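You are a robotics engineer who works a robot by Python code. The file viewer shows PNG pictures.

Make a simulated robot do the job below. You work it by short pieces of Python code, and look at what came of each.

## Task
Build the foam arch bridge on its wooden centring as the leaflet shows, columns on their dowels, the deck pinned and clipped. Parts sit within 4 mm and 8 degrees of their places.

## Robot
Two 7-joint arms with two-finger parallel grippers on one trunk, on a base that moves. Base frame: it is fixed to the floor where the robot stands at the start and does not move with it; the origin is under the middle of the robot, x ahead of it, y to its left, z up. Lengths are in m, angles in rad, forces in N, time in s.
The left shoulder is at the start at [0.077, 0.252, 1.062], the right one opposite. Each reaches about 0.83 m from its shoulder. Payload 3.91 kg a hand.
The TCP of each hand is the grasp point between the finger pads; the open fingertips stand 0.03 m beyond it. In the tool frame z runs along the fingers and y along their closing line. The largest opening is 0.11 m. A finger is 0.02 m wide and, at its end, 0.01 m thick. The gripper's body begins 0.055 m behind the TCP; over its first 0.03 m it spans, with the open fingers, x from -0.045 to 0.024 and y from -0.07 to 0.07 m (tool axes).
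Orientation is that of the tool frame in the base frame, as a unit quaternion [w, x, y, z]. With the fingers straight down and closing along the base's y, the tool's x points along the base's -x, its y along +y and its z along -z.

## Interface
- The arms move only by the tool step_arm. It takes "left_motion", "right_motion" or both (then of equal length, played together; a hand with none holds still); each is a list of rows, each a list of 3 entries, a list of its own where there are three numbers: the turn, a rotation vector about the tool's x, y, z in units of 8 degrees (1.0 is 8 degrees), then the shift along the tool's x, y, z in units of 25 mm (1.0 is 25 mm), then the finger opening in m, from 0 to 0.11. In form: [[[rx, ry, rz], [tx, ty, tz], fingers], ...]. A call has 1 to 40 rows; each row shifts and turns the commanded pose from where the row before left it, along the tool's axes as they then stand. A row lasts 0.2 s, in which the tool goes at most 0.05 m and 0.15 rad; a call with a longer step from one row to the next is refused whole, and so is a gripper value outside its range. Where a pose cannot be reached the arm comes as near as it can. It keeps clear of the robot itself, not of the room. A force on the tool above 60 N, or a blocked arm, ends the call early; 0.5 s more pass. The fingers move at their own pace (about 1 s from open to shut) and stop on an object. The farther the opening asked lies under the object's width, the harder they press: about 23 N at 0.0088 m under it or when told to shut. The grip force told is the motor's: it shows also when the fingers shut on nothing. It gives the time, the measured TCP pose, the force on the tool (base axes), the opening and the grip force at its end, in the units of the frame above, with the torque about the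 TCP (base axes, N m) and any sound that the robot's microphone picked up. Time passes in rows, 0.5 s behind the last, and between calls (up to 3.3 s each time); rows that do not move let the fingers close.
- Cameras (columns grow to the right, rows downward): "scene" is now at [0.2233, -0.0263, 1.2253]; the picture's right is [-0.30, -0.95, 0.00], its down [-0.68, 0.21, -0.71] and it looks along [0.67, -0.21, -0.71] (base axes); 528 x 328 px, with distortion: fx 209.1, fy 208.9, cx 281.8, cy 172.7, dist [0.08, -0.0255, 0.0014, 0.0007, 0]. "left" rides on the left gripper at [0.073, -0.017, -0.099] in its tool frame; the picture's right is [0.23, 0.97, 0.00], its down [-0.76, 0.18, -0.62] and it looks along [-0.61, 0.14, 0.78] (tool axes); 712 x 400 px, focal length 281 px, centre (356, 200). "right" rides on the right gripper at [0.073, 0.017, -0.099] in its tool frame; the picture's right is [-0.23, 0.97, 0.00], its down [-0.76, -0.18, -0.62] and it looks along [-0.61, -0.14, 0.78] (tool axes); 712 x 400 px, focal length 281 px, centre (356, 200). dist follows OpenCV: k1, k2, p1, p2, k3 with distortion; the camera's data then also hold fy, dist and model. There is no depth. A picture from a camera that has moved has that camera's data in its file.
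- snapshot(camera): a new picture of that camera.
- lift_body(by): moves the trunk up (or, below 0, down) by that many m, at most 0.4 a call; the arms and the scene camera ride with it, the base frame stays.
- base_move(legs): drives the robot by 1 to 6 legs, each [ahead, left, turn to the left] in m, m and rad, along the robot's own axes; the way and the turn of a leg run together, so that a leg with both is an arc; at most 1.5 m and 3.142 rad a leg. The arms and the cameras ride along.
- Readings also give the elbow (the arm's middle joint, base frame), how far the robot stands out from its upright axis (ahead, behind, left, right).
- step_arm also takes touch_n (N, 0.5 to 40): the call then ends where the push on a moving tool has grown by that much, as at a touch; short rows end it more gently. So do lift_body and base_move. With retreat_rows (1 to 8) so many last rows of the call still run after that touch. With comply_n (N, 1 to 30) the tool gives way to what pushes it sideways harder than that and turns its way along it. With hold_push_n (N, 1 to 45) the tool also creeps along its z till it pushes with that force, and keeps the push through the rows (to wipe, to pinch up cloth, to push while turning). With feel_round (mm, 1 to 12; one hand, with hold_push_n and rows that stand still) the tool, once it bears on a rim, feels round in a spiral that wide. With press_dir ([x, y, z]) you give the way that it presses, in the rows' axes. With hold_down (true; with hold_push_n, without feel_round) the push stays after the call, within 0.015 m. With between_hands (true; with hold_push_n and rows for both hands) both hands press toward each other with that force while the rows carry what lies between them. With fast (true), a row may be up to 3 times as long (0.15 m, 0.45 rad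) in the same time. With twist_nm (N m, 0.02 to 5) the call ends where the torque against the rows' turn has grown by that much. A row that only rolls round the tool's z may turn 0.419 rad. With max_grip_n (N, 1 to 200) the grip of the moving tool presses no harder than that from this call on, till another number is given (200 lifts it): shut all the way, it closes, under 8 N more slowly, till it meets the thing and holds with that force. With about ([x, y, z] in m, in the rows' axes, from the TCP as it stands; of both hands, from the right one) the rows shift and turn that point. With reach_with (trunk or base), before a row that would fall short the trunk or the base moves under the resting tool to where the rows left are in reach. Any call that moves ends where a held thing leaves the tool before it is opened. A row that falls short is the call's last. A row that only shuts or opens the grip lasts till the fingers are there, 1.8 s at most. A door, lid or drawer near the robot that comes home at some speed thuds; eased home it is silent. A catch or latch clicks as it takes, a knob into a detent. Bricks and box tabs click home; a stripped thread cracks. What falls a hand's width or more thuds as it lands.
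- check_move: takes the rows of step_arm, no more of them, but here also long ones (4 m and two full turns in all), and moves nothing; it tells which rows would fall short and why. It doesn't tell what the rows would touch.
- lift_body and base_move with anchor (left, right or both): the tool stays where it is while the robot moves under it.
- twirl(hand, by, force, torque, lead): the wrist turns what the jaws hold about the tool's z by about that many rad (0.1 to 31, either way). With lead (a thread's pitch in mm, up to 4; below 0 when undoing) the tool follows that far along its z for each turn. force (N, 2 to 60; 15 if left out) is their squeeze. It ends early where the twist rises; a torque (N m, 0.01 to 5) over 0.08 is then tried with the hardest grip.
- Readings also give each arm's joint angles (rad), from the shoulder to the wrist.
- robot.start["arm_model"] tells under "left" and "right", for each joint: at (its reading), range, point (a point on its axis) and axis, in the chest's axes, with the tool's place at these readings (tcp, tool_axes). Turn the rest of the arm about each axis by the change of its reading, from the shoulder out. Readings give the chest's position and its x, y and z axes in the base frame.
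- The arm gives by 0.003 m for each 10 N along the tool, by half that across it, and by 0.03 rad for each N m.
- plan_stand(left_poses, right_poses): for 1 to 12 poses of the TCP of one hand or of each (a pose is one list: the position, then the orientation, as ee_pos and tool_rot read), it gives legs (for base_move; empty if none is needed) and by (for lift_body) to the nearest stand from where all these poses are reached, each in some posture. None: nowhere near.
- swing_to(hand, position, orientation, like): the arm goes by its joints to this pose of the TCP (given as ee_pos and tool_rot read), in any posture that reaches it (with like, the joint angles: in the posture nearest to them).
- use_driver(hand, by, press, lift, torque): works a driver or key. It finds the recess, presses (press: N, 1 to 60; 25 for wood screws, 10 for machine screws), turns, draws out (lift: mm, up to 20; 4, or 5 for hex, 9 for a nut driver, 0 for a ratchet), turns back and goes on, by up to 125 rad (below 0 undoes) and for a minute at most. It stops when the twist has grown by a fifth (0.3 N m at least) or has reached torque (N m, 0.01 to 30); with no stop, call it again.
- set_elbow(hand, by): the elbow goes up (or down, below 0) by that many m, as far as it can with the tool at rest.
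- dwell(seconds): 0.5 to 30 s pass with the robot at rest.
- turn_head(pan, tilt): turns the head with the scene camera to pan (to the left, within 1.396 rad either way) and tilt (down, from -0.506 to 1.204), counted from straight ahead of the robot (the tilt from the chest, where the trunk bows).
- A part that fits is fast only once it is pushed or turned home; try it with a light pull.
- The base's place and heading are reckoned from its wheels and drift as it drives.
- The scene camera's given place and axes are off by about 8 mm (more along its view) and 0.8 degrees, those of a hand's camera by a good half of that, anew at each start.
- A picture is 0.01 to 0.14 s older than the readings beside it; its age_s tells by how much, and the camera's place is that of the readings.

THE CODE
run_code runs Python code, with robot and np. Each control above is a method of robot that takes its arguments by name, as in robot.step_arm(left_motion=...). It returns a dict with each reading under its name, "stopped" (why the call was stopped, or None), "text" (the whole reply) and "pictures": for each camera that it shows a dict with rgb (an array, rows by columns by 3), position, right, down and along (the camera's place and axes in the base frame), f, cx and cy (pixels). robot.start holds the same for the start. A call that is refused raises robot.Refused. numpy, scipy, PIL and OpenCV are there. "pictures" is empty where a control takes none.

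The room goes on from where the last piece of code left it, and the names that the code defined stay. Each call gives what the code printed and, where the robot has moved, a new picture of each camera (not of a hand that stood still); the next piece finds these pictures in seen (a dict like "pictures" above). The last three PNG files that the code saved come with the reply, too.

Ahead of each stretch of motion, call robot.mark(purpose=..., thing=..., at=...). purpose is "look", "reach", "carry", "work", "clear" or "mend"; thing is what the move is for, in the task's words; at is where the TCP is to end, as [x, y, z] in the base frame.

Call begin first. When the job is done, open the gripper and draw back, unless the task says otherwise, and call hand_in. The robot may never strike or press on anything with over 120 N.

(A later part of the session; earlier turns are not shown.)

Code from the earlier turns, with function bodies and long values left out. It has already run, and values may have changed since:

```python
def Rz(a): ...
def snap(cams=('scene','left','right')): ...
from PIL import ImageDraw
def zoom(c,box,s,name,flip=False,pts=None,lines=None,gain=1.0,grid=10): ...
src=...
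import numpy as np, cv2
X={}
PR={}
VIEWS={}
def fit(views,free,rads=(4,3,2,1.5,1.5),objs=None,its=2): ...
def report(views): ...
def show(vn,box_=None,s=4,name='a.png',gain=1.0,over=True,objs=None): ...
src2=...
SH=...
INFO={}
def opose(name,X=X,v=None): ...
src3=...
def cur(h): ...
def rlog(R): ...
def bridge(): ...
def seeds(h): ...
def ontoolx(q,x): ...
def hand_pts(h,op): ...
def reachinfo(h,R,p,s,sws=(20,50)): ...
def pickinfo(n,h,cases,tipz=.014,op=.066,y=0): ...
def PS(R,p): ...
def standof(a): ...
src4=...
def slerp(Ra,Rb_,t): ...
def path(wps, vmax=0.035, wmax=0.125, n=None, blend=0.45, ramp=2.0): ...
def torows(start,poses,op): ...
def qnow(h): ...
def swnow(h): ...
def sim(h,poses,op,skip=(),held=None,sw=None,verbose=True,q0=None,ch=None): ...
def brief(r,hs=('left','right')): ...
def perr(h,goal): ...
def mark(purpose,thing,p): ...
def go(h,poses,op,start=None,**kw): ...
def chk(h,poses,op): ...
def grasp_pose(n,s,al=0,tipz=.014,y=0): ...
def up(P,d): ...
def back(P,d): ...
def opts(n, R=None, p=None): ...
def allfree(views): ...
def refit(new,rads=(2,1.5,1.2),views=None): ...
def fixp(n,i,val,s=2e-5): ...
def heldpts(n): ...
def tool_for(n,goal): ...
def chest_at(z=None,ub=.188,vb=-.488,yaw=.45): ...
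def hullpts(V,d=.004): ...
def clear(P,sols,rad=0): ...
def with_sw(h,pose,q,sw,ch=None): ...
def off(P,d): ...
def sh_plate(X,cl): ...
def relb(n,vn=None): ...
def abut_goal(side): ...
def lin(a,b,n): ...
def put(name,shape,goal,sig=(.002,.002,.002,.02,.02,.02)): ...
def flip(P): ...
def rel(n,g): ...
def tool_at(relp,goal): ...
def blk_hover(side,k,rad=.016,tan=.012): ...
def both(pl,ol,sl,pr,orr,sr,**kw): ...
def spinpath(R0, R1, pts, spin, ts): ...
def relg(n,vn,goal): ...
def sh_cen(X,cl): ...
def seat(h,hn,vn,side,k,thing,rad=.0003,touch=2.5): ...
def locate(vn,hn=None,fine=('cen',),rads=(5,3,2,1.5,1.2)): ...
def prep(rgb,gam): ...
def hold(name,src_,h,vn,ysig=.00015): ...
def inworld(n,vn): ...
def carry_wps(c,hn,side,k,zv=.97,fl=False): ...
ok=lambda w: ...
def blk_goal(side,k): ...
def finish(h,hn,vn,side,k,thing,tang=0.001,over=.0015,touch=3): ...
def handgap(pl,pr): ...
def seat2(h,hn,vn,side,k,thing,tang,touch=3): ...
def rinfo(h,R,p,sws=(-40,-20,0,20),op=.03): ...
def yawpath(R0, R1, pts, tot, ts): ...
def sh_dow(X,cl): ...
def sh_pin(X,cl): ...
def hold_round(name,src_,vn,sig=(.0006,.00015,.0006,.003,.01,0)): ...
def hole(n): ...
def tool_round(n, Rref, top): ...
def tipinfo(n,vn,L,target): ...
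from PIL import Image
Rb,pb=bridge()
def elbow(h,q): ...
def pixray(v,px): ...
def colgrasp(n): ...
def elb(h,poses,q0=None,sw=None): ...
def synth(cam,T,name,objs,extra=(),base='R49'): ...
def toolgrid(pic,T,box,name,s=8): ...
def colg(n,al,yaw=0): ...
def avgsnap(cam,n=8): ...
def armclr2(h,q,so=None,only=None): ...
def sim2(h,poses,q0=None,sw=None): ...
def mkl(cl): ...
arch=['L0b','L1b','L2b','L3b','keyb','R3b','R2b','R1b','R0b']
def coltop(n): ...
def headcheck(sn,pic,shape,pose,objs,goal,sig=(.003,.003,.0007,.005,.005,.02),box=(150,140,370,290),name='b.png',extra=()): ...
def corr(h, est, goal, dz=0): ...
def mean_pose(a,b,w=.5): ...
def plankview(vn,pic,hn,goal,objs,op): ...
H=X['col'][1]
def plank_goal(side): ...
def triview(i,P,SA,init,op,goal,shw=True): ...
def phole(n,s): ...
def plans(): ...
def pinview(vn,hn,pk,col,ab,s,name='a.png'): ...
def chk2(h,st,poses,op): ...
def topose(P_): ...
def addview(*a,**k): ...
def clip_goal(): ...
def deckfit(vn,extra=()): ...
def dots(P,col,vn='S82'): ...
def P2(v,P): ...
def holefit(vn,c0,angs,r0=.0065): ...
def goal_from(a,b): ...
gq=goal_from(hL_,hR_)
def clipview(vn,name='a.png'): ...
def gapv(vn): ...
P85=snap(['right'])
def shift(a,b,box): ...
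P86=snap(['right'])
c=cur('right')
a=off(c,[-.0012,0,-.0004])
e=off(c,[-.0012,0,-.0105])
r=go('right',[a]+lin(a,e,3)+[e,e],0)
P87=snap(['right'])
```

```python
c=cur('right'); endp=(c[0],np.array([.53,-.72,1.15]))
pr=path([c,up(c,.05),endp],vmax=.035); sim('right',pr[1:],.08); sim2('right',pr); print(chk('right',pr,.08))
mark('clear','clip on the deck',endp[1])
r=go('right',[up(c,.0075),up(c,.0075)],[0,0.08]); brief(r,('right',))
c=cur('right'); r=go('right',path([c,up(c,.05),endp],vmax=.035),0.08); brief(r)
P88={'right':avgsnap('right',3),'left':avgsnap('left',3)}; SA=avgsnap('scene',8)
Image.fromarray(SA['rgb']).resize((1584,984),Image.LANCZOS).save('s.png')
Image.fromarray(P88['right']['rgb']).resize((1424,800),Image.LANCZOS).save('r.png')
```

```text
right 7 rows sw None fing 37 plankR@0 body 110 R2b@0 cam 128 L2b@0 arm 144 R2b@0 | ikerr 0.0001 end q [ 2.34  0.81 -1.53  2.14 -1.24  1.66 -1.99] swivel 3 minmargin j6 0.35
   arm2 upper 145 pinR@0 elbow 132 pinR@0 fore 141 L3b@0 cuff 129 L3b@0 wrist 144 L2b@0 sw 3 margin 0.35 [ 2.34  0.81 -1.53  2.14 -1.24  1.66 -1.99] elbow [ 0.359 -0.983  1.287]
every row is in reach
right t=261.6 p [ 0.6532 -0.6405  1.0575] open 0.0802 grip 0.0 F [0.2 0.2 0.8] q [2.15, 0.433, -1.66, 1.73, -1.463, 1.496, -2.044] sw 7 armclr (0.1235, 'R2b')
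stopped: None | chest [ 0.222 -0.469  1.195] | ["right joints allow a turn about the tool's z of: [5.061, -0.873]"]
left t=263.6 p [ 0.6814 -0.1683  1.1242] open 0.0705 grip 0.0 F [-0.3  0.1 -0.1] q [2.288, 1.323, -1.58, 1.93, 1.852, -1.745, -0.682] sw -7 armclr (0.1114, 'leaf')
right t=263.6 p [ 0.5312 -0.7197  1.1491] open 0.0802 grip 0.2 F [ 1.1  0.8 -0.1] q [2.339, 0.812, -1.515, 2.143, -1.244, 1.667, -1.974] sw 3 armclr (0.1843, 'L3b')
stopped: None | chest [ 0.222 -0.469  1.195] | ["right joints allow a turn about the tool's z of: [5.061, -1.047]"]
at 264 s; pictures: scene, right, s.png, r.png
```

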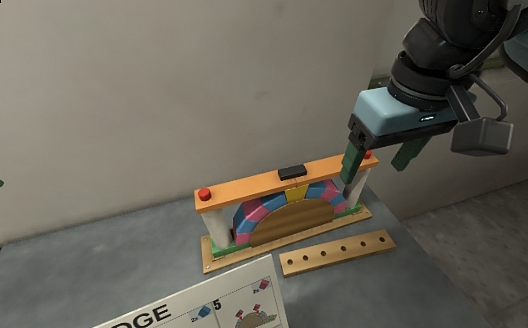

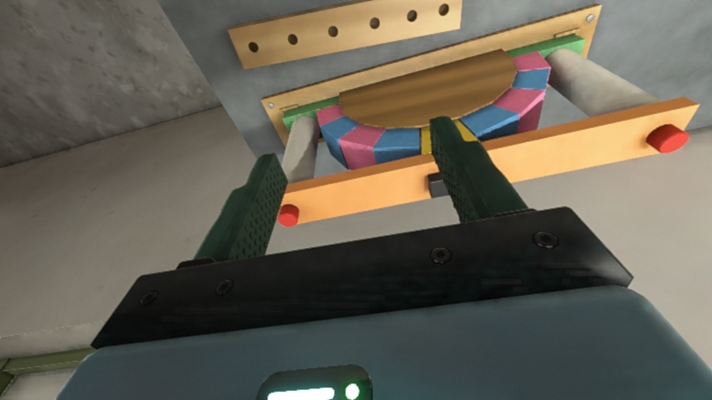

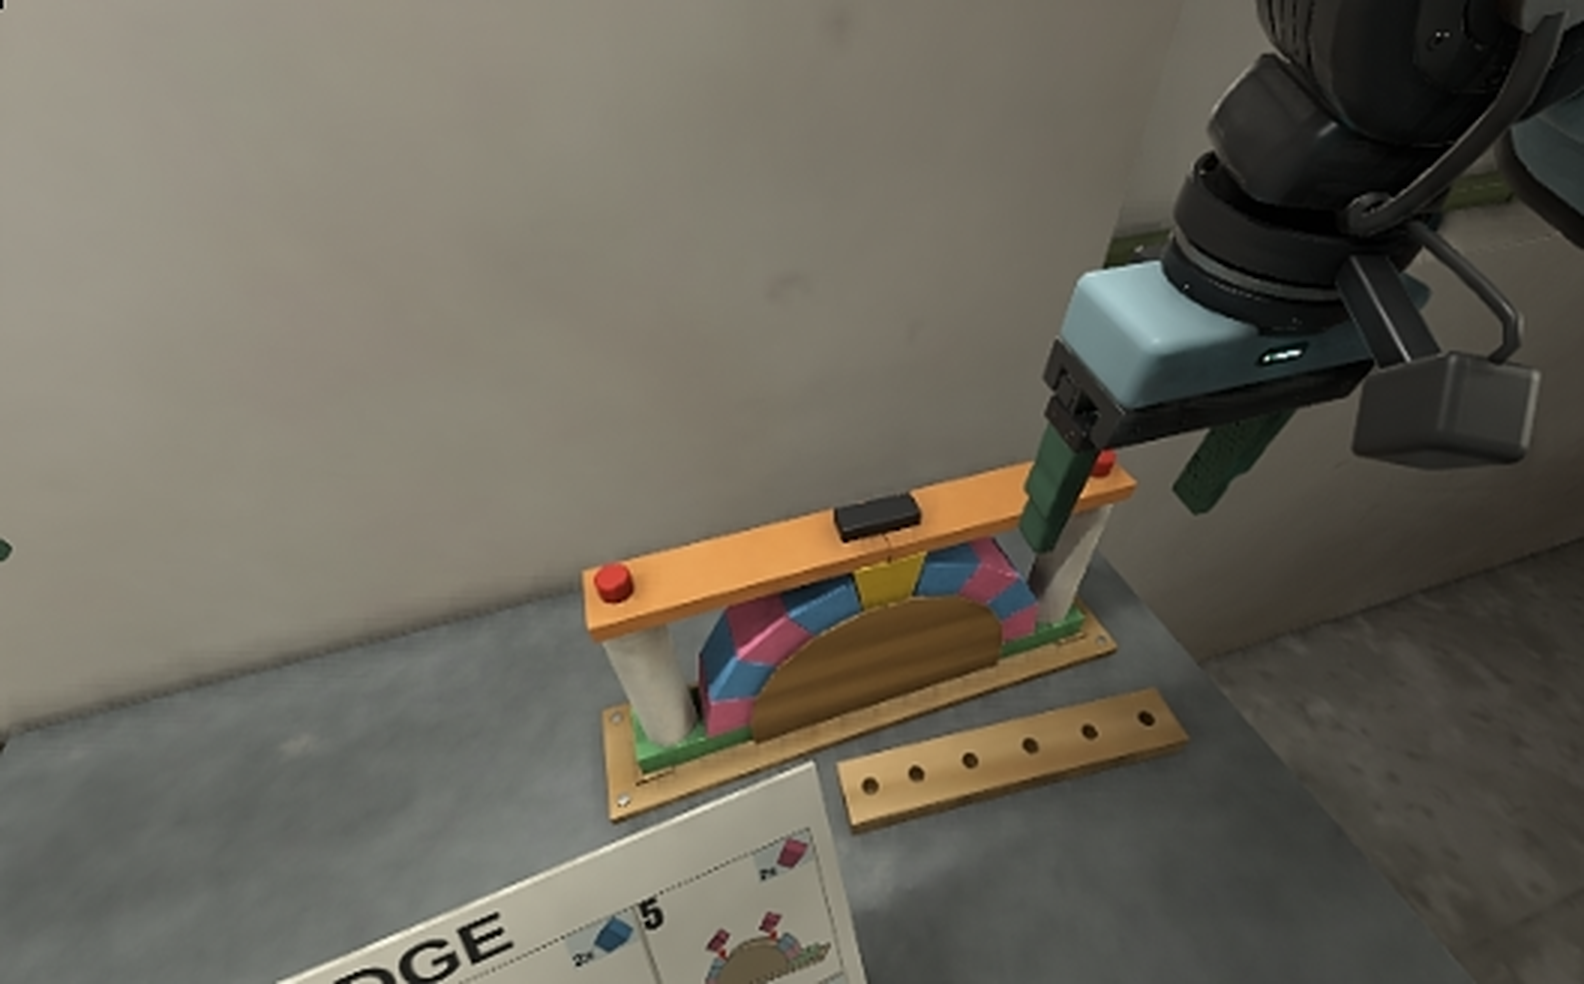

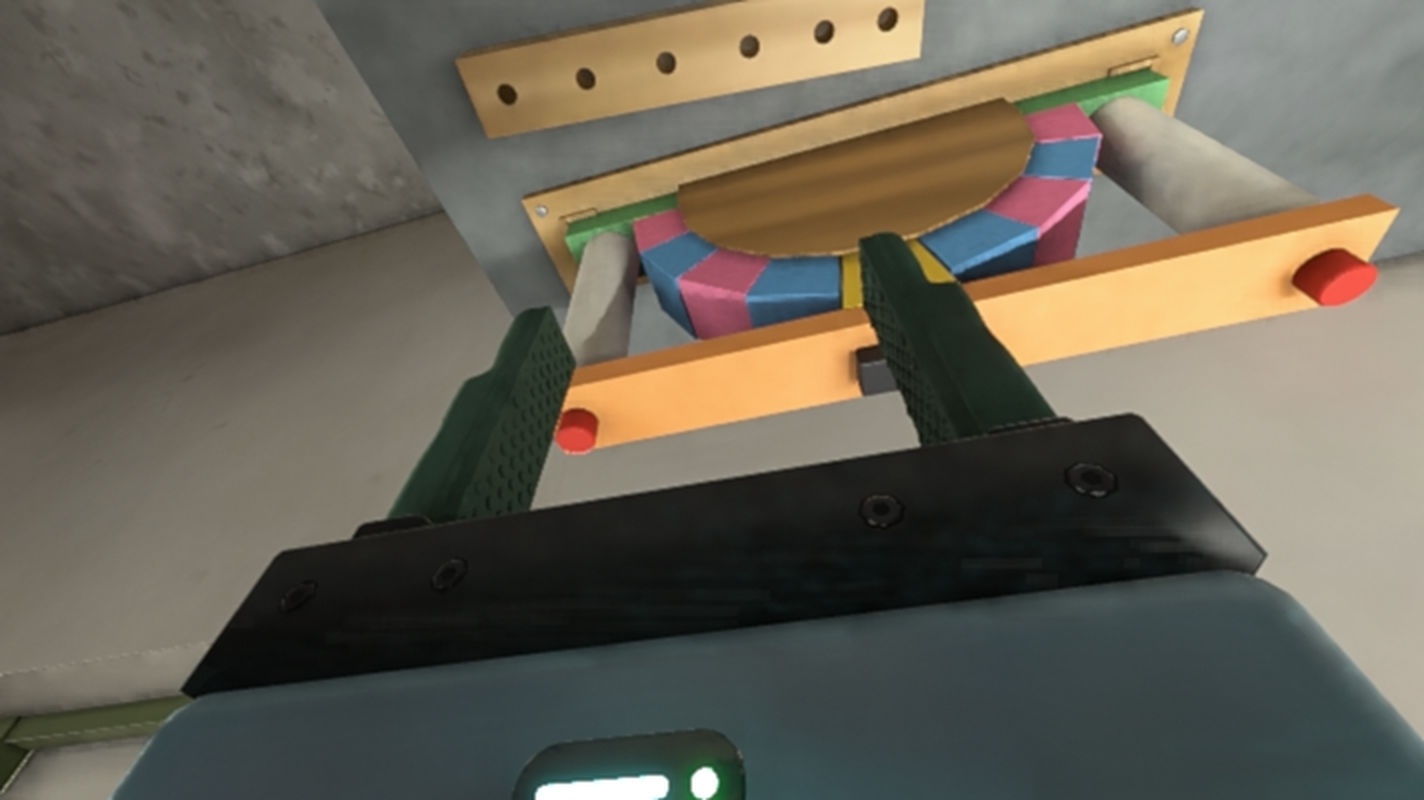

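```python
put('clipD','clip',(gq[0],gq[1]+[0,0,.001]),sig=(.002,.002,.002,.01,.01,.02))
parts=arch+['abL','abR','colL','colR','plankL','plankR','pinL','pinR','clipD']
addview('R88','right',P88['right'],['plate','rack']+parts,.0802,occ=['cen'])
addview('S88','scene',SA,['plate','rack']+parts,None,occ=['cen'])
addview('L88','left',P88['left'],['plate','abL','colL'],.0705,occ=['cen']+arch)
V3_=['R88','S88','L88']
for vn in V3_: fit([vn],['v_'+vn],rads=(5,3,2,1.5),objs=[o for o in VIEWS[vn]['objs'] if o in ('plate','rack','abL','abR','L2b','R2b','L3b','R3b','colL')])
bak={k:X[k].copy() for k in X}
for n in parts:
    PR['p_'+n][0][:]=X['p_'+n]; PR['p_'+n][1][:3]=[.0015,.0015,.001]; PR['p_'+n][1][3:]=np.where(PR['p_'+n][1][3:]>0,.012,0)
fit(V3_,['v_'+a for a in V3_]+['p_'+n for n in parts],rads=(2,1.5,1.2,1.0)); report(V3_)
z0=blk_goal(1,0)
def dev(n,goal):
    R,p=opose(n); D=goal[0].T@R
    if D[0,0]<0: D=D@Rz(np.pi)
    if INFO[n]['shape'] in ('col','pin'): ang_=np.degrees(np.arccos(min(1,R[2,2])))
    else: ang_=np.degrees(np.linalg.norm(rlog(D)))
    d=1000*Rb.T@(p-goal[1]); print('%-7s'%n,np.round(d,1),'|%.1f| mm'%np.linalg.norm(d),'%.1f deg'%ang_)
for s,S_ in ((1,'L'),(-1,'R')):
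    dev('ab'+S_,abut_goal(s))
    for k in range(4): dev('%s%db'%(S_,k),blk_goal(s,k))
    za=0.841
    dev('col'+S_,(Rb,np.r_[pb[:2],za]+Rb@[0,s*.185,0])); dev('plank'+S_,(Rb,np.r_[pb[:2],za+H]+Rb@[0,s*.1025,0])); dev('pin'+S_,(Rb,np.r_[pb[:2],za+H+.015+.016]+Rb@[0,s*.185,0]))
dev('keyb',(Rb,np.r_[pb[:2],.9545])); dev('clipD',(Rb,np.r_[pb[:2],za+H+.015+.012]))
print(1000*Rb.T@(abut_goal(1)[1]-pb),[np.round(1000*Rb.T@(blk_goal(1,k)[1]-pb),1) for k in range(4)])
show('R88',(250,0,490,240),6,'a.png',1.1,VIEWS['R88']['objs']); show('R88',(472,0,712,200),6,'b.png',1.1,VIEWS['R88']['objs']); show('S88',(185,140,385,285),7,'c.png',1.2,VIEWS['S88']['objs'])
```

```text
R88 plate:168/0.11 rack:152/0.14 L2b:64/0.13 L3b:33/0.24 R3b:59/0.41 R2b:42/0.24 abL:70/0.22 abR:59/0.20 colL:77/0.11 L0b:47/0.19 L1b:74/0.19 keyb:17/0.15 R1b:68/0.39 R0b:23/0.28 colR:56/0.13 plankL:140/0.08 plankR:147/0.08 pinL:64/0.17 pinR:25/0.26 clipD:31/0.20 dv [-0.  -1.5 -1.3 -1.6 -1.  -3. ]
S88 plate:148/0.15 rack:162/0.12 L2b:33/0.21 L3b:28/0.29 R3b:21/0.23 R2b:20/0.24 abL:43/0.13 abR:27/0.17 colL:42/0.23 L0b:32/0.32 L1b:36/0.22 keyb:29/0.25 R1b:24/0.26 R0b:14/0.26 colR:34/0.12 plankL:131/0.09 plankR:89/0.12 pinL:30/0.17 pinR:15/0.28 clipD:42/0.12 dv [-0.2 -0.1  0.3 -0.1 -0.9 -2.3]
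L88 plate:88/0.13 abL:51/0.24 colL:48/0.15 dv [ 0.8 -1.3  0.5 -0.2 -1.4 -0.4]
abL     [0.9 0.7 0.1] |1.2| mm 0.8 deg
L0b     [-0.5  1.3  0.9] |1.7| mm 1.2 deg
L1b     [0.7 1.1 0.2] |1.4| mm 0.3 deg
L2b     [ 0.7  1.2 -0.6] |1.6| mm 0.6 deg
L3b     [ 0.3  0.4 -0.4] |0.7| mm 0.4 deg
colL    [ 1.1 -0.  -0.4] |1.2| mm 0.2 deg
plankL  [1.5 0.7 0.7] |1.8| mm 0.2 deg
pinL    [1.  0.  0.6] |1.1| mm 0.2 deg
abR     [ 0.4 -0.   0.5] |0.7| mm 0.3 deg
R0b     [-0.1 -1.1  0.5] |1.2| mm 0.7 deg
R1b     [ 0.1 -2.7  0.8] |2.8| mm 0.8 deg
R2b     [-0.  -1.3 -0.7] |1.5| mm 0.3 deg
R3b     [ 1.3 -2.3 -0.1] |2.7| mm 0.5 deg
colR    [0.5 0.2 1.7] |1.8| mm 0.3 deg
plankR  [0.3 0.7 1.7] |1.8| mm 0.2 deg
pinR    [0.4 0.5 0.4] |0.8| mm 0.1 deg
keyb    [ 1.4 -1.   0.1] |1.8| mm 0.6 deg
clipD   [1.3 1.1 2.6] |3.1| mm 1.6 deg
[ -0.     165.      10.8913] [array([ -0. , 111.9,  60.9]), array([-0. , 98.4, 98. ]), array([ -0. ,  73.1, 128.3]), array([  0. ,  38.9, 148. ])]
at 264 s; pictures: a.png, b.png, c.png
```

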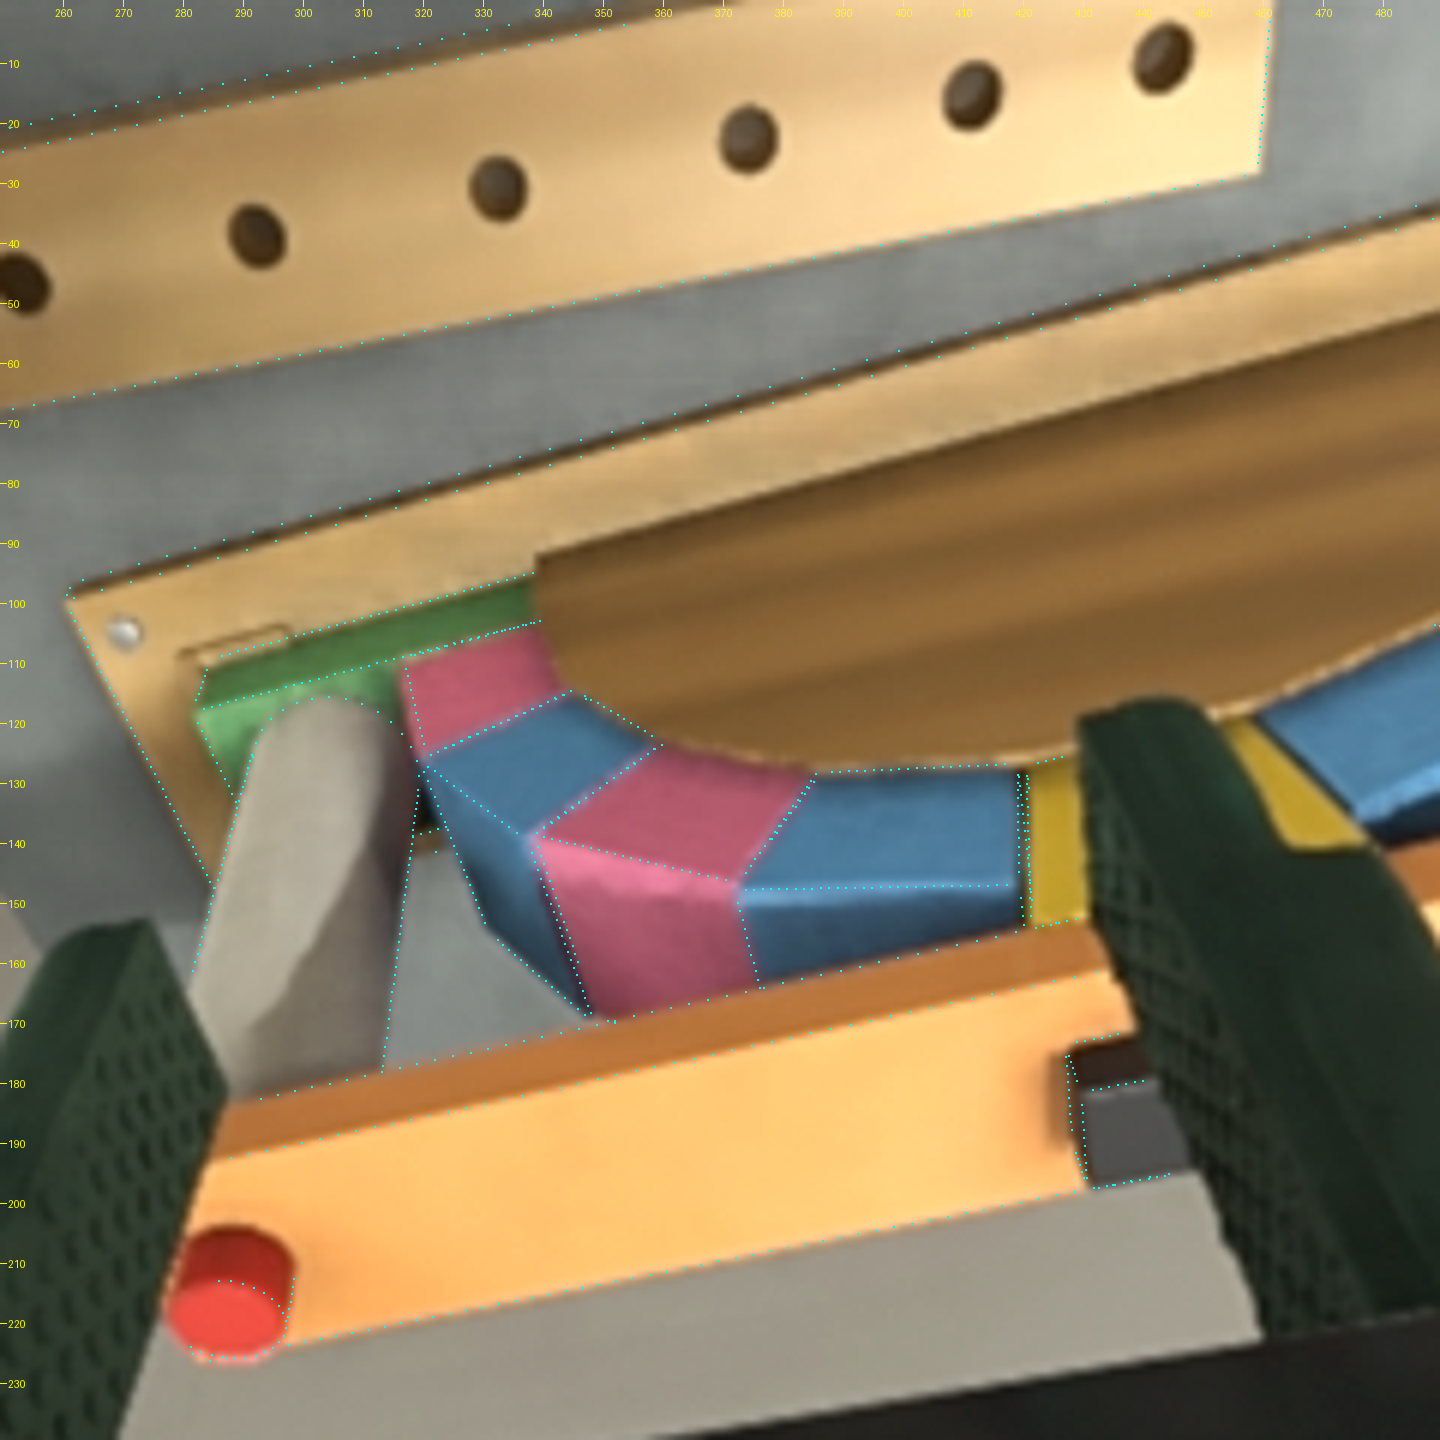

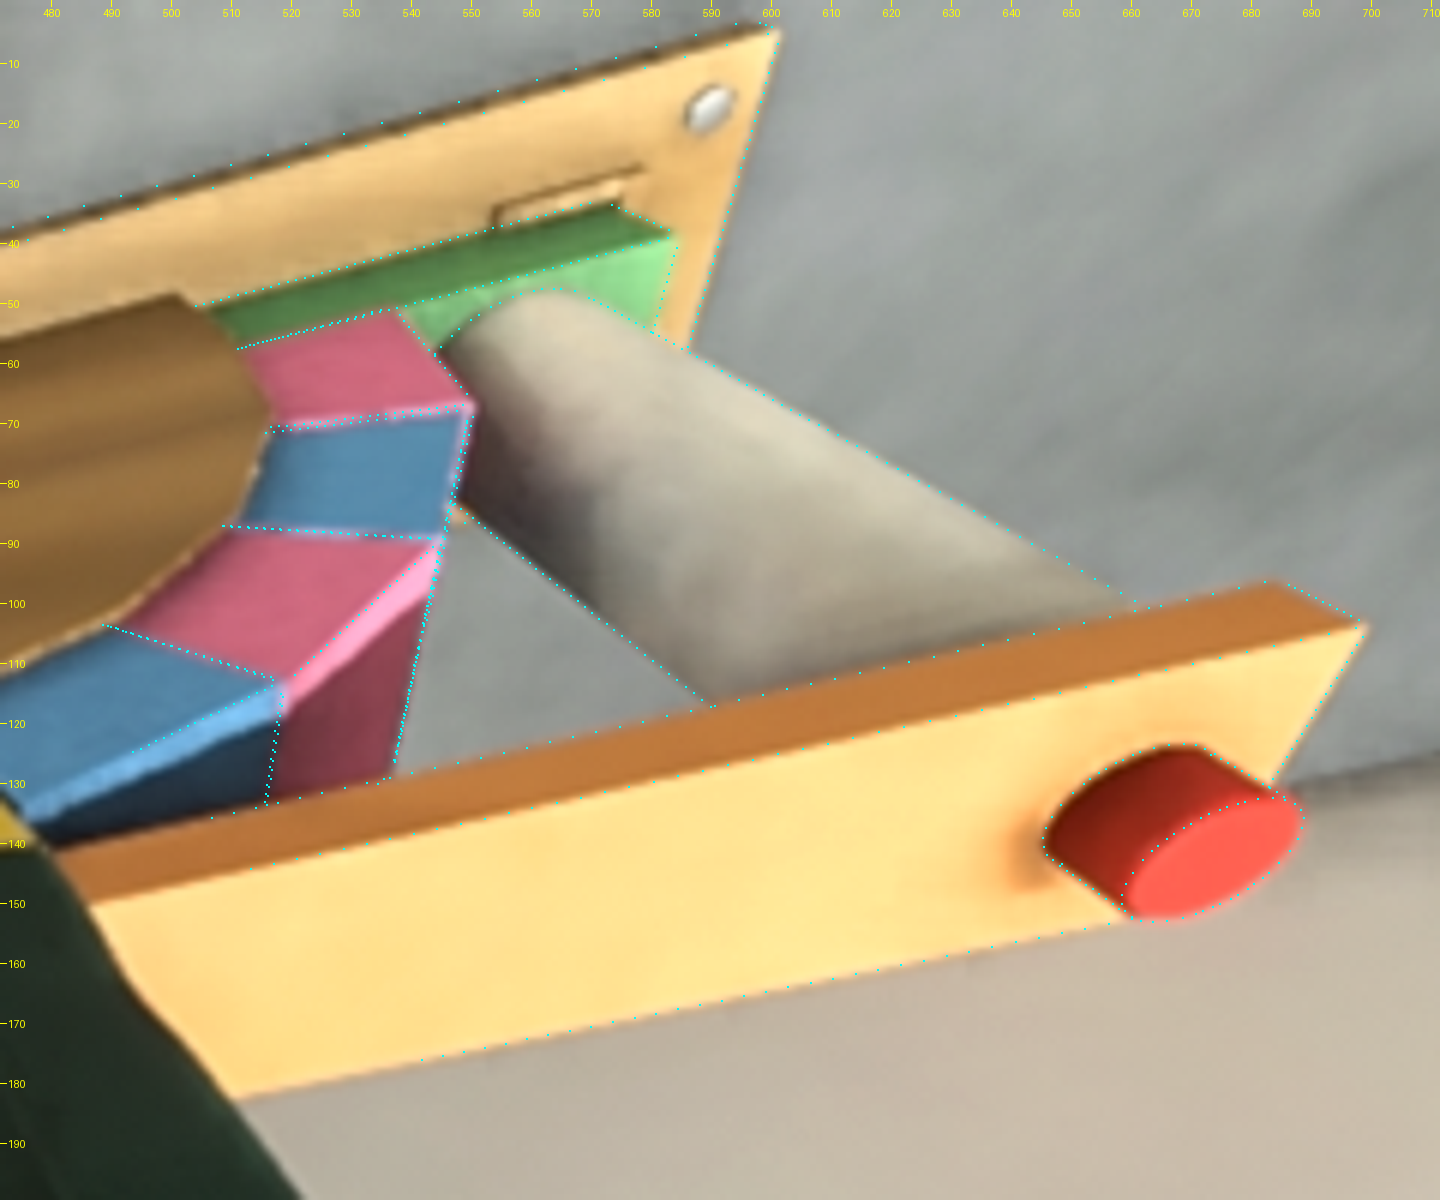

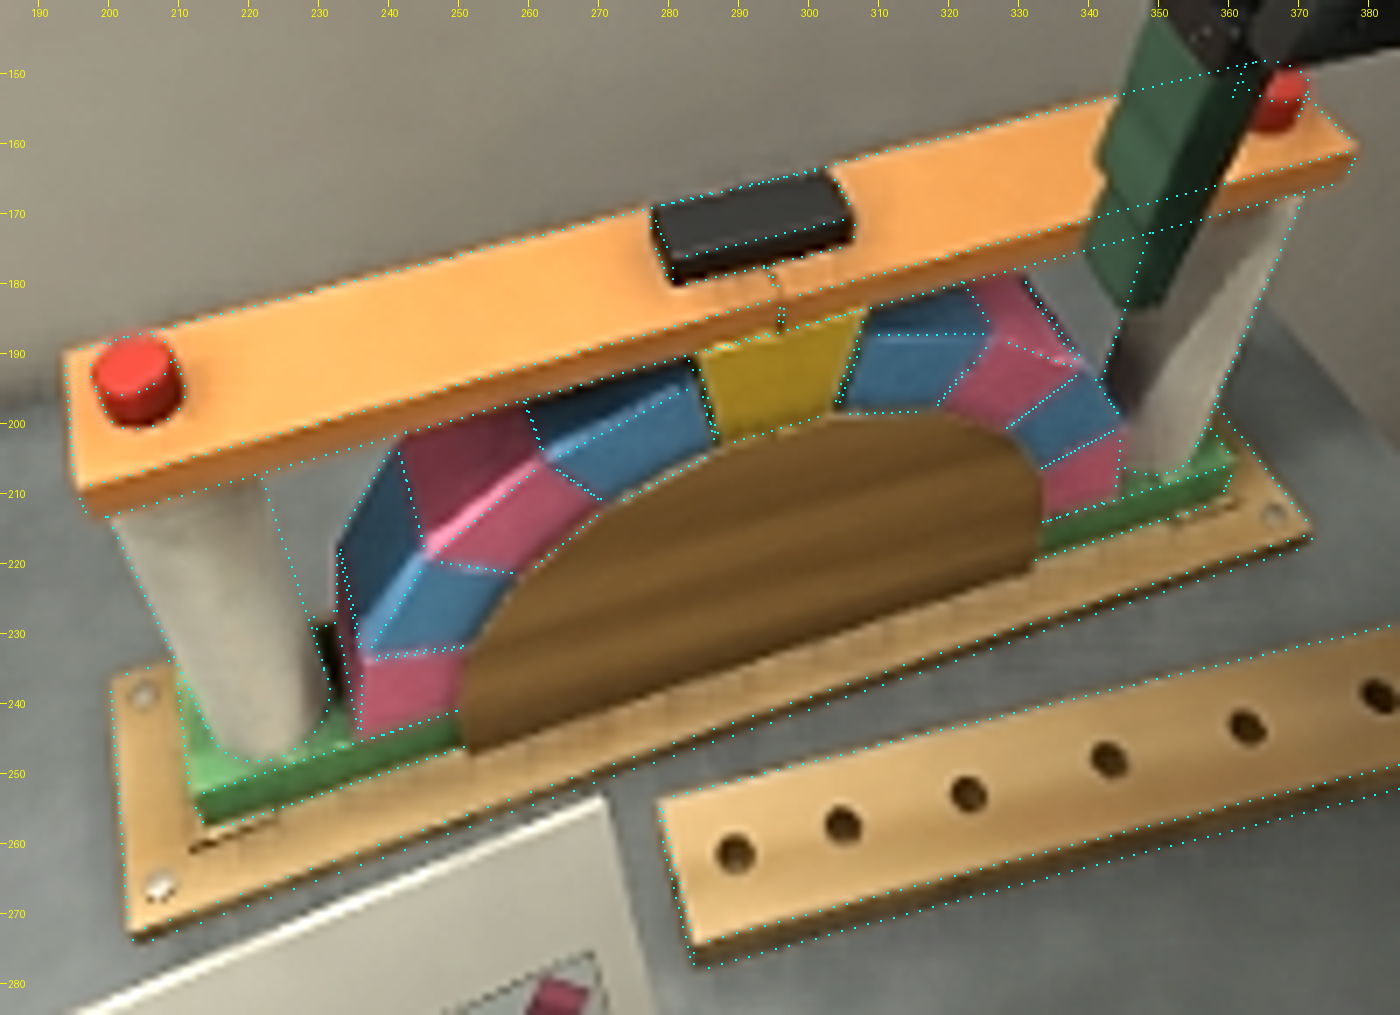

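```python
X['p_R0b'][1]-=.001; X['p_L0b'][1]+=.001
def closefit(tag,src,objs,free,occ):
    vs_=[]
    for s in src:
        v0=VIEWS[s]; nm=s+tag; held=[o for o in v0['objs'] if INFO[o].get('hand')] 
        addview(nm,v0['cam'],v0['pic'],objs,v0['opening'],occ=occ+[o for o in v0['objs'] if o not in objs and o!='tmpK']); VIEWS[nm]['Rt'],VIEWS[nm]['pt']=v0['Rt'],v0['pt']; X['v_'+nm][:]=X['v_'+s]; vs_.append(nm)
    for n in free: PR['p_'+n][0][:]=X['p_'+n]; PR['p_'+n][1][:]=[.0015,.0015,.0006,.015,.006,.015]
    fit(vs_,['v_'+a for a in vs_]+['p_'+n for n in free],rads=(2,1.5,1.2,1.0)); report(vs_); return vs_
vr=closefit('c',['R51','R52','R53','R59','R71'],['plate','abR','R0b','R1b','R2b','R3b'],['R0b','R1b','R2b','R3b'],['cen','keyb'])
vl=closefit('c',['L56','L57','L58','R76','R78'],['plate','abL','L0b','L1b','L2b','L3b'],['L0b','L1b','L2b','L3b'],['cen','keyb'])
for s,S_ in ((1,'L'),(-1,'R')):
    for k in range(4): dev('%s%db'%(S_,k),blk_goal(s,k))
show('R53c',(360,0,712,170),4,'a.png',1.2,VIEWS['R53c']['objs']); show('L58c',(0,0,360,170),4,'b.png',1.2,VIEWS['L58c']['objs'])
print(opose('cen')[1],opose('plate')[1],pb)
```

```text
R51c plate:43/0.08 abR:91/0.14 R0b:105/0.12 R1b:146/0.19 R2b:153/0.19 R3b:186/0.16 dv [-0.6 -1.9 -0.7 -0.3  1.  -0.6]
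R52c plate:47/0.06 abR:103/0.16 R0b:113/0.17 R1b:152/0.15 R2b:203/0.21 R3b:269/0.22 dv [ 0.9  0.5  0.4 -0.4 -1.3 -1.2]
R53c plate:53/0.09 abR:116/0.13 R0b:123/0.20 R1b:168/0.21 R2b:182/0.12 R3b:194/0.14 dv [-0.3 -1.   0.8 -0.7  1.4 -0.9]
R59c plate:79/0.21 abR:104/0.20 R0b:56/0.21 R1b:83/0.24 R2b:99/0.12 R3b:69/0.13 dv [ 0.7 -1.6  0.9  0.4 -1.   0.6]
R71c plate:52/0.10 abR:97/0.13 R0b:84/0.18 R1b:90/0.21 R2b:78/0.18 R3b:116/0.30 dv [-0.6 -0.1  1.  -0.4 -0.6 -1.4]
L56c plate:39/0.08 abL:28/0.18 L0b:64/0.18 L1b:82/0.13 L2b:171/0.14 L3b:240/0.11 dv [-1.4  1.2 -0.1 -0.6 -0.6 -2.1]
L57c plate:38/0.07 abL:33/0.18 L0b:65/0.19 L1b:86/0.15 L2b:169/0.14 L3b:210/0.07 dv [-0.3  0.7  0.7  0.3  0.8 -2.1]
L58c plate:44/0.09 abL:54/0.38 L0b:98/0.17 L1b:115/0.15 L2b:221/0.21 L3b:206/0.10 dv [-0.6 -0.   0.6  0.2 -0.2 -1.4]
R76c plate:161/0.25 abL:77/0.12 L0b:59/0.31 L1b:48/0.25 L2b:68/0.24 L3b:65/0.31 dv [-0.7  0.5 -0.5 -1.2  0.9 -0.5]
R78c plate:170/0.19 abL:85/0.16 L0b:69/0.35 L1b:59/0.21 L2b:80/0.17 L3b:81/0.41 dv [ 0.1  0.  -0.  -0.4 -0.9 -1.8]
L0b     [-0.5  1.8  0.9] |2.1| mm 0.8 deg
L1b     [0.6 0.7 0.1] |0.9| mm 0.6 deg
L2b     [ 0.7  1.  -0.5] |1.3| mm 0.8 deg
L3b     [ 0.4  0.5 -0.6] |0.9| mm 0.3 deg
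R0b     [ 0.3 -2.8  0.4] |2.8| mm 0.9 deg
R1b     [ 0.3 -2.9  0.5] |2.9| mm 1.6 deg
R2b     [ 1.  -1.1 -1.4] |2.0| mm 0.4 deg
R3b     [ 0.7 -2.2  0.2] |2.3| mm 0.2 deg
[ 0.6544 -0.6421  0.7992] [ 0.6544 -0.6421  0.7992] [ 0.6544 -0.6421  0.7992]
at 264 s; pictures: a.png, b.png
```

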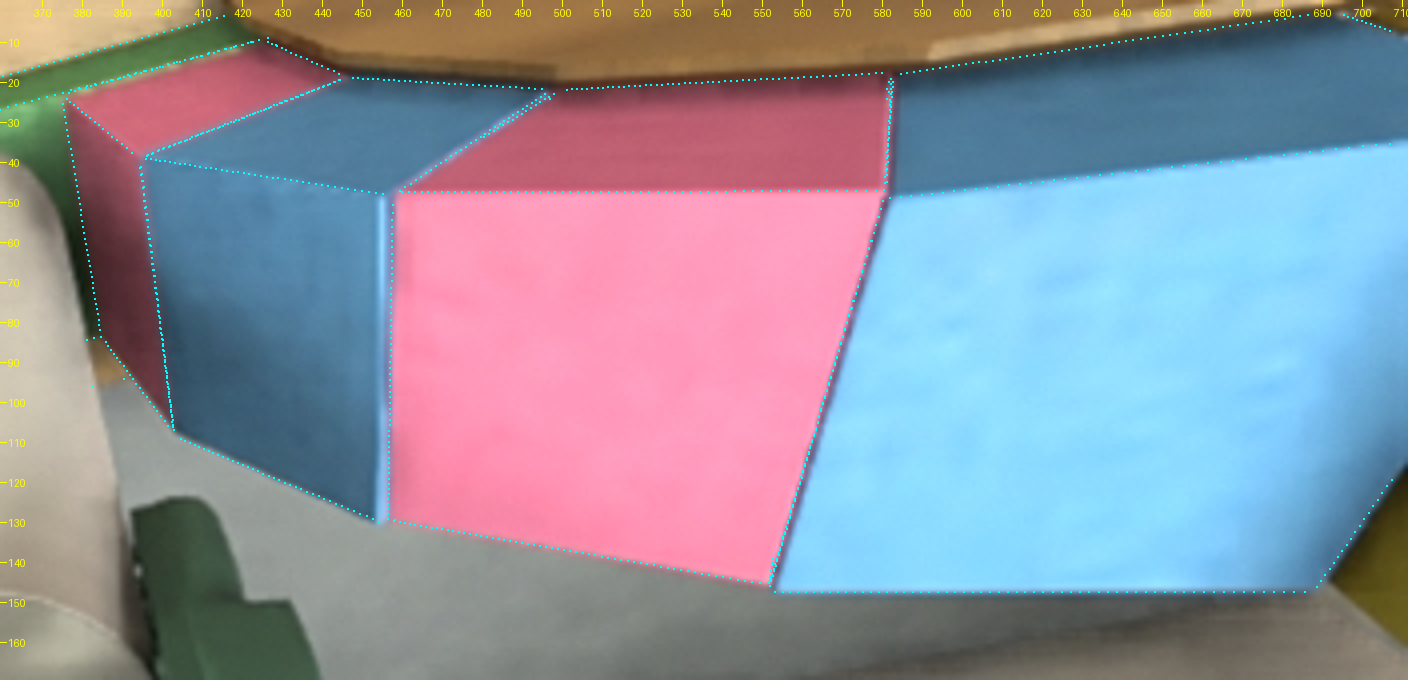

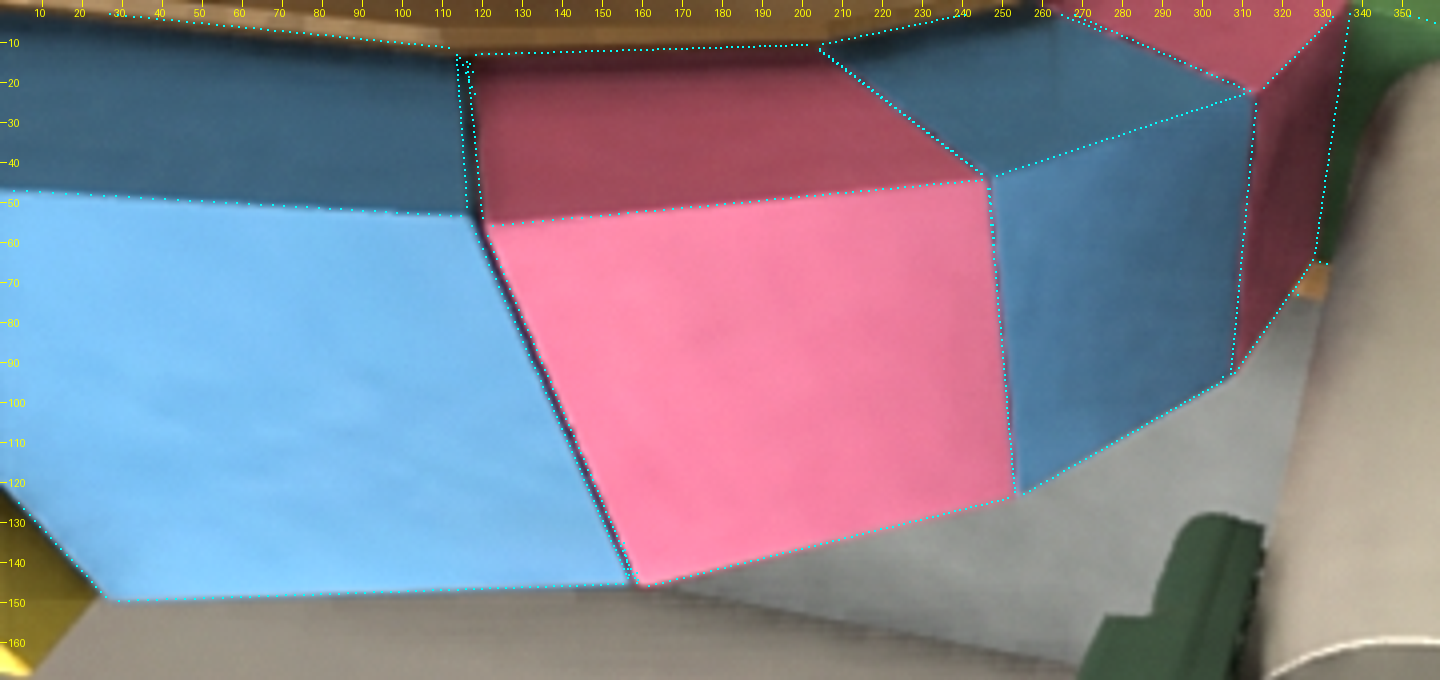

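```python
b0={n:X['p_'+n].copy() for n in arch}
for vn in ('R88','S88'): VIEWS[vn]['obs']={}
fit(['R88','S88'],['v_R88','v_S88'],rads=(1.5,1.2,1.0)); report(['R88','S88'])
for n in arch: PR['p_'+n][0][:]=X['p_'+n]; PR['p_'+n][1][:]=[.001,.001,.0004,.008,.004,.008]
fit(['R88','S88'],['p_'+n for n in arch],rads=(1.5,1.2,1.0))
for s,S_ in ((1,'L'),(-1,'R')):
    for k in range(4): dev('%s%db'%(S_,k),blk_goal(s,k))
dev('keyb',(Rb,np.r_[pb[:2],.9545]))
show('R88',(290,90,440,180),10,'a.png',1.1,VIEWS['R88']['objs'])
print('clip top over deck mm',1000*(opose('clipD')[1][2]-(phole('plankL',-1)[2]+phole('plankR',1)[2])/2),'on the rack',1000*(0.838-0.8246))
im=Image.fromarray(SA['rgb']).resize((1584,984),Image.LANCZOS); d=ImageDraw.Draw(im)
for t_ in np.linspace(0,1,30):
    a,b=P2(VIEWS['S88'],np.array([0.467,-0.116,1.06])*(1-t_)+np.array([0.485,-0.539,1.06])*t_)[0]; d.ellipse((3*a-1,3*b-1,3*a+3,3*b+3),fill='red')
im.save('b.png')
```

```text
R88 plate:168/0.10 rack:152/0.14 L0b:47/0.41 L1b:46/0.19 L2b:52/0.30 L3b:30/0.16 keyb:17/0.17 R3b:63/0.49 R2b:39/0.20 R1b:69/0.27 R0b:34/0.26 abL:70/0.21 abR:59/0.21 colL:77/0.11 colR:56/0.12 plankL:140/0.09 plankR:147/0.08 pinL:63/0.22 pinR:25/0.29 clipD:31/0.21 dv [-0.  -1.4 -1.3 -1.5 -1.  -2.9]
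S88 plate:148/0.15 rack:162/0.12 L0b:32/0.24 L1b:25/0.17 L2b:28/0.22 L3b:28/0.30 keyb:29/0.25 R3b:24/0.23 R2b:13/0.22 R1b:30/0.30 R0b:14/0.14 abL:43/0.14 abR:27/0.16 colL:42/0.24 colR:34/0.12 plankL:131/0.09 plankR:89/0.12 pinL:30/0.17 pinR:15/0.29 clipD:42/0.13 dv [-0.3 -0.1  0.3 -0.1 -0.9 -2.3]
L0b     [-0.5  1.7  0.9] |2.0| mm 0.8 deg
L1b     [0.6 0.7 0.2] |1.0| mm 0.6 deg
L2b     [ 0.7  0.9 -0.5] |1.2| mm 0.5 deg
L3b     [ 0.4  0.6 -0.6] |0.9| mm 0.3 deg
R0b     [ 0.3 -3.2  0.4] |3.2| mm 0.9 deg
R1b     [ 0.1 -2.9  0.5] |2.9| mm 1.7 deg
R2b     [ 0.8 -1.2 -1.4] |2.0| mm 0.4 deg
R3b     [ 1.3 -2.4  0.2] |2.8| mm 0.2 deg
keyb    [ 1.5 -1.   0.1] |1.8| mm 0.6 deg
clip top over deck mm 13.254751808233545 on the rack 13.399999999999967
at 264 s; pictures: a.png, b.png
```

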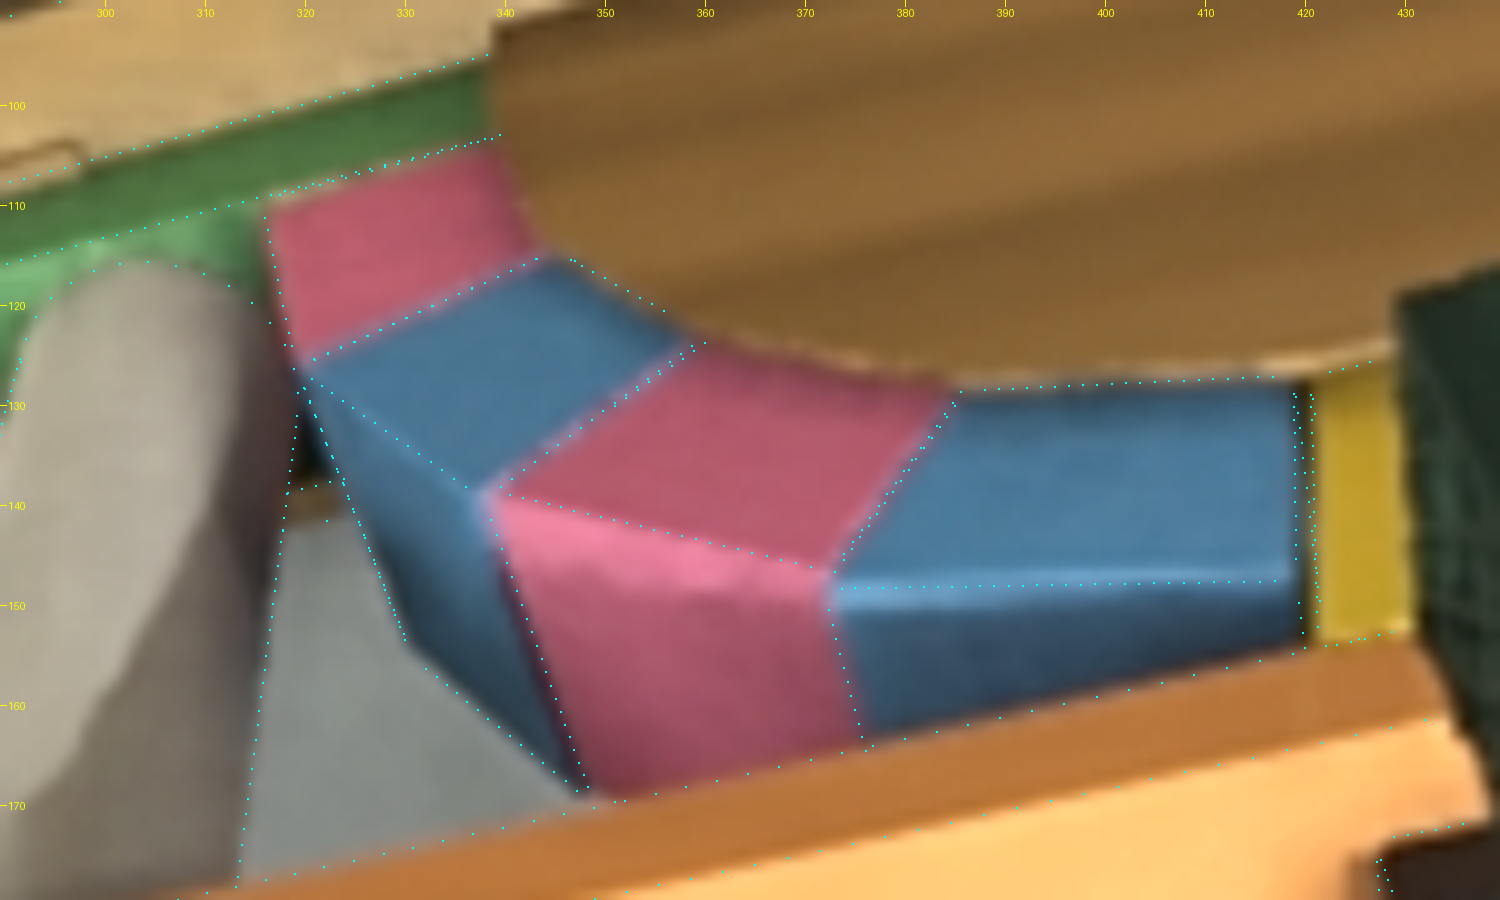

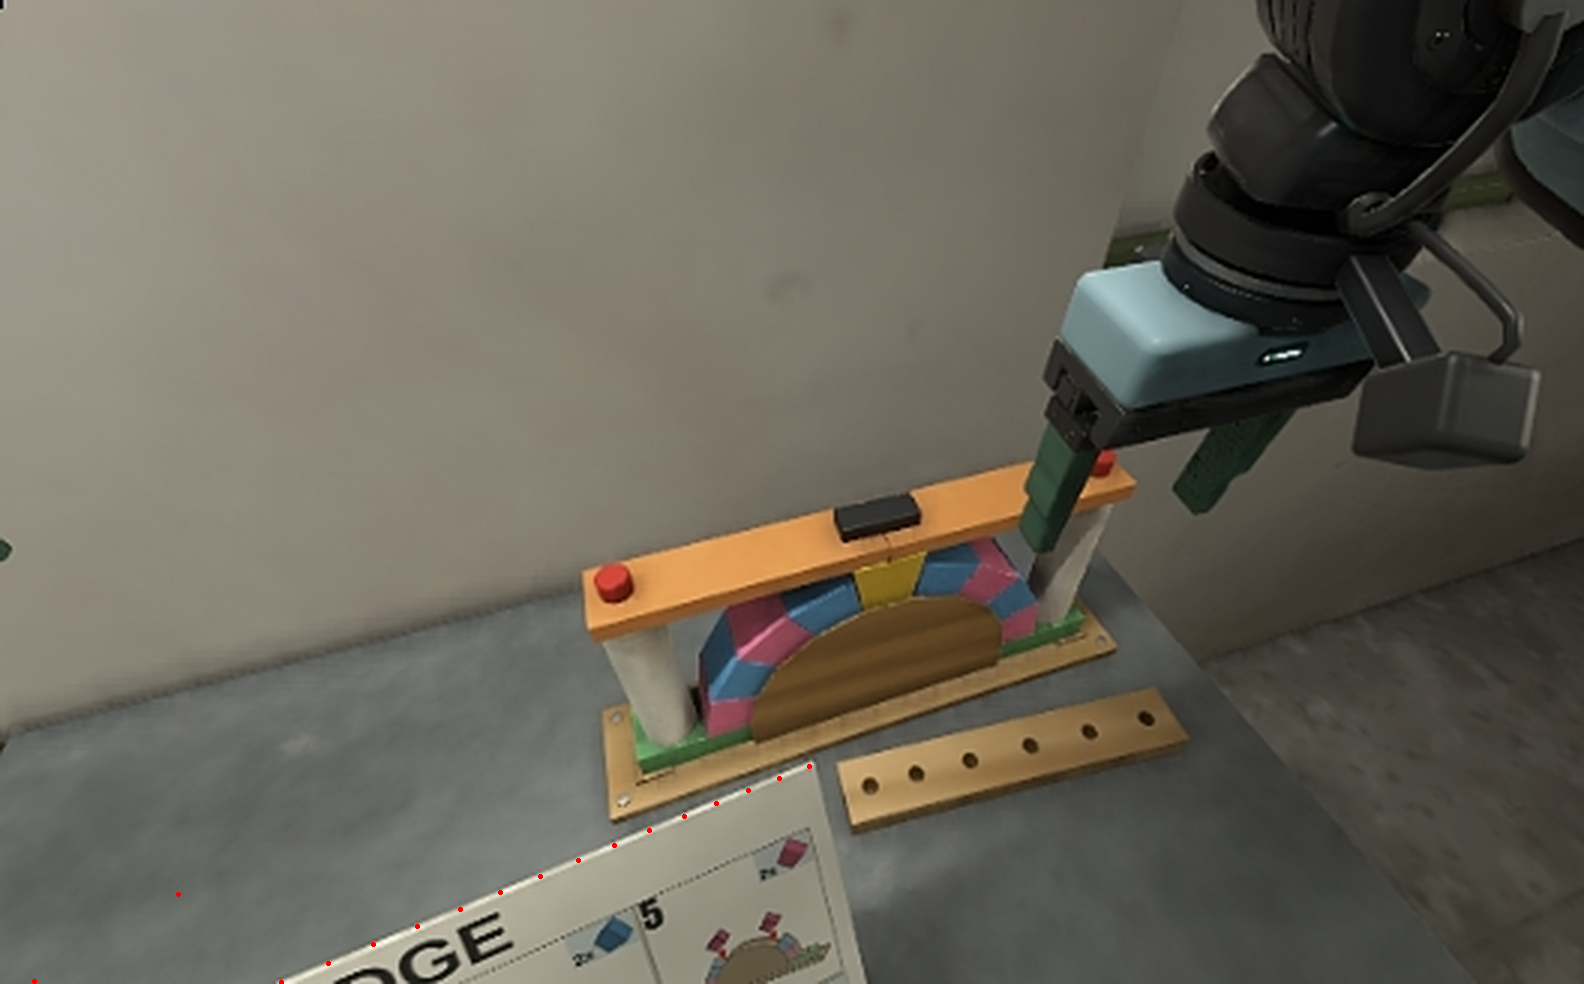

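```python
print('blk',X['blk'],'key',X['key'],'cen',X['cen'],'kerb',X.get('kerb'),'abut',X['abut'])
import re
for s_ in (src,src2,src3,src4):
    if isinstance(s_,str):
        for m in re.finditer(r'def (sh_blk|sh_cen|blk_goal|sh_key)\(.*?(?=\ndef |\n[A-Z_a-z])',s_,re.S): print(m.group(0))
for n in ('R0b','R1b','L0b','L1b','R2b','L2b','R3b','L3b'):
    R,p=opose(n); S=np.concatenate(SH['blk'][0](X,np.array([1.,0,0]))[0]).reshape(-1,3); V=np.unique(np.round(S,5),axis=0); V=V[V[:,0]>0]; V[:,0]=0
    W=(V@R.T+p-pb)@Rb*1000; W[:,2]-=41
    print(n,'corner radii',np.round(np.hypot(W[:,1],W[:,2]),1),'angles',np.round(np.degrees(np.arctan2(W[:,2],np.abs(W[:,1]))),1))
```

```text
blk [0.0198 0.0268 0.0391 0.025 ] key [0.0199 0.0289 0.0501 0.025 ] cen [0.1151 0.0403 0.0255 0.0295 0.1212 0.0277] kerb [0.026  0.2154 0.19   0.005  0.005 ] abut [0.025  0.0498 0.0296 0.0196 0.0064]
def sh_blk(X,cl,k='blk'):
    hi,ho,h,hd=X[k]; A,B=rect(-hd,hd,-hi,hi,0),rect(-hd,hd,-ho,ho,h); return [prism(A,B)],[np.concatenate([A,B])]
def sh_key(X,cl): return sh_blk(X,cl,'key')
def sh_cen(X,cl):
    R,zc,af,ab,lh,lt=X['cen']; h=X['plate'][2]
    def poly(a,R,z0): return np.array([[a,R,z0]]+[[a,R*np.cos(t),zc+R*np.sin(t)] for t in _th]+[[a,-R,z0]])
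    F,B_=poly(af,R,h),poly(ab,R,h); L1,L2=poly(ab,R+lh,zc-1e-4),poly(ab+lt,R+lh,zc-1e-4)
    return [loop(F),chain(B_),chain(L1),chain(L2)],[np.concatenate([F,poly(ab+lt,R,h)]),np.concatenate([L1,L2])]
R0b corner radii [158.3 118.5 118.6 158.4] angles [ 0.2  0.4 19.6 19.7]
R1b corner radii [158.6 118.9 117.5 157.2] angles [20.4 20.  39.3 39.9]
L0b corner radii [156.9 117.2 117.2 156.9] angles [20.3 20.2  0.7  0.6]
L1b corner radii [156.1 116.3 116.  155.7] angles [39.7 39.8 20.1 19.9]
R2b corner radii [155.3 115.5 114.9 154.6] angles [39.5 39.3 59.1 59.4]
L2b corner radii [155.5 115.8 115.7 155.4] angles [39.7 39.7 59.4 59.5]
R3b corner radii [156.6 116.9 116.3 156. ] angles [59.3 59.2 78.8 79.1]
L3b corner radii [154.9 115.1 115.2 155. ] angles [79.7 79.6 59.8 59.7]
at 264 s; pictures: none, as the robot has not moved
```

Request:
hand_in()

```text
Handed in.
```

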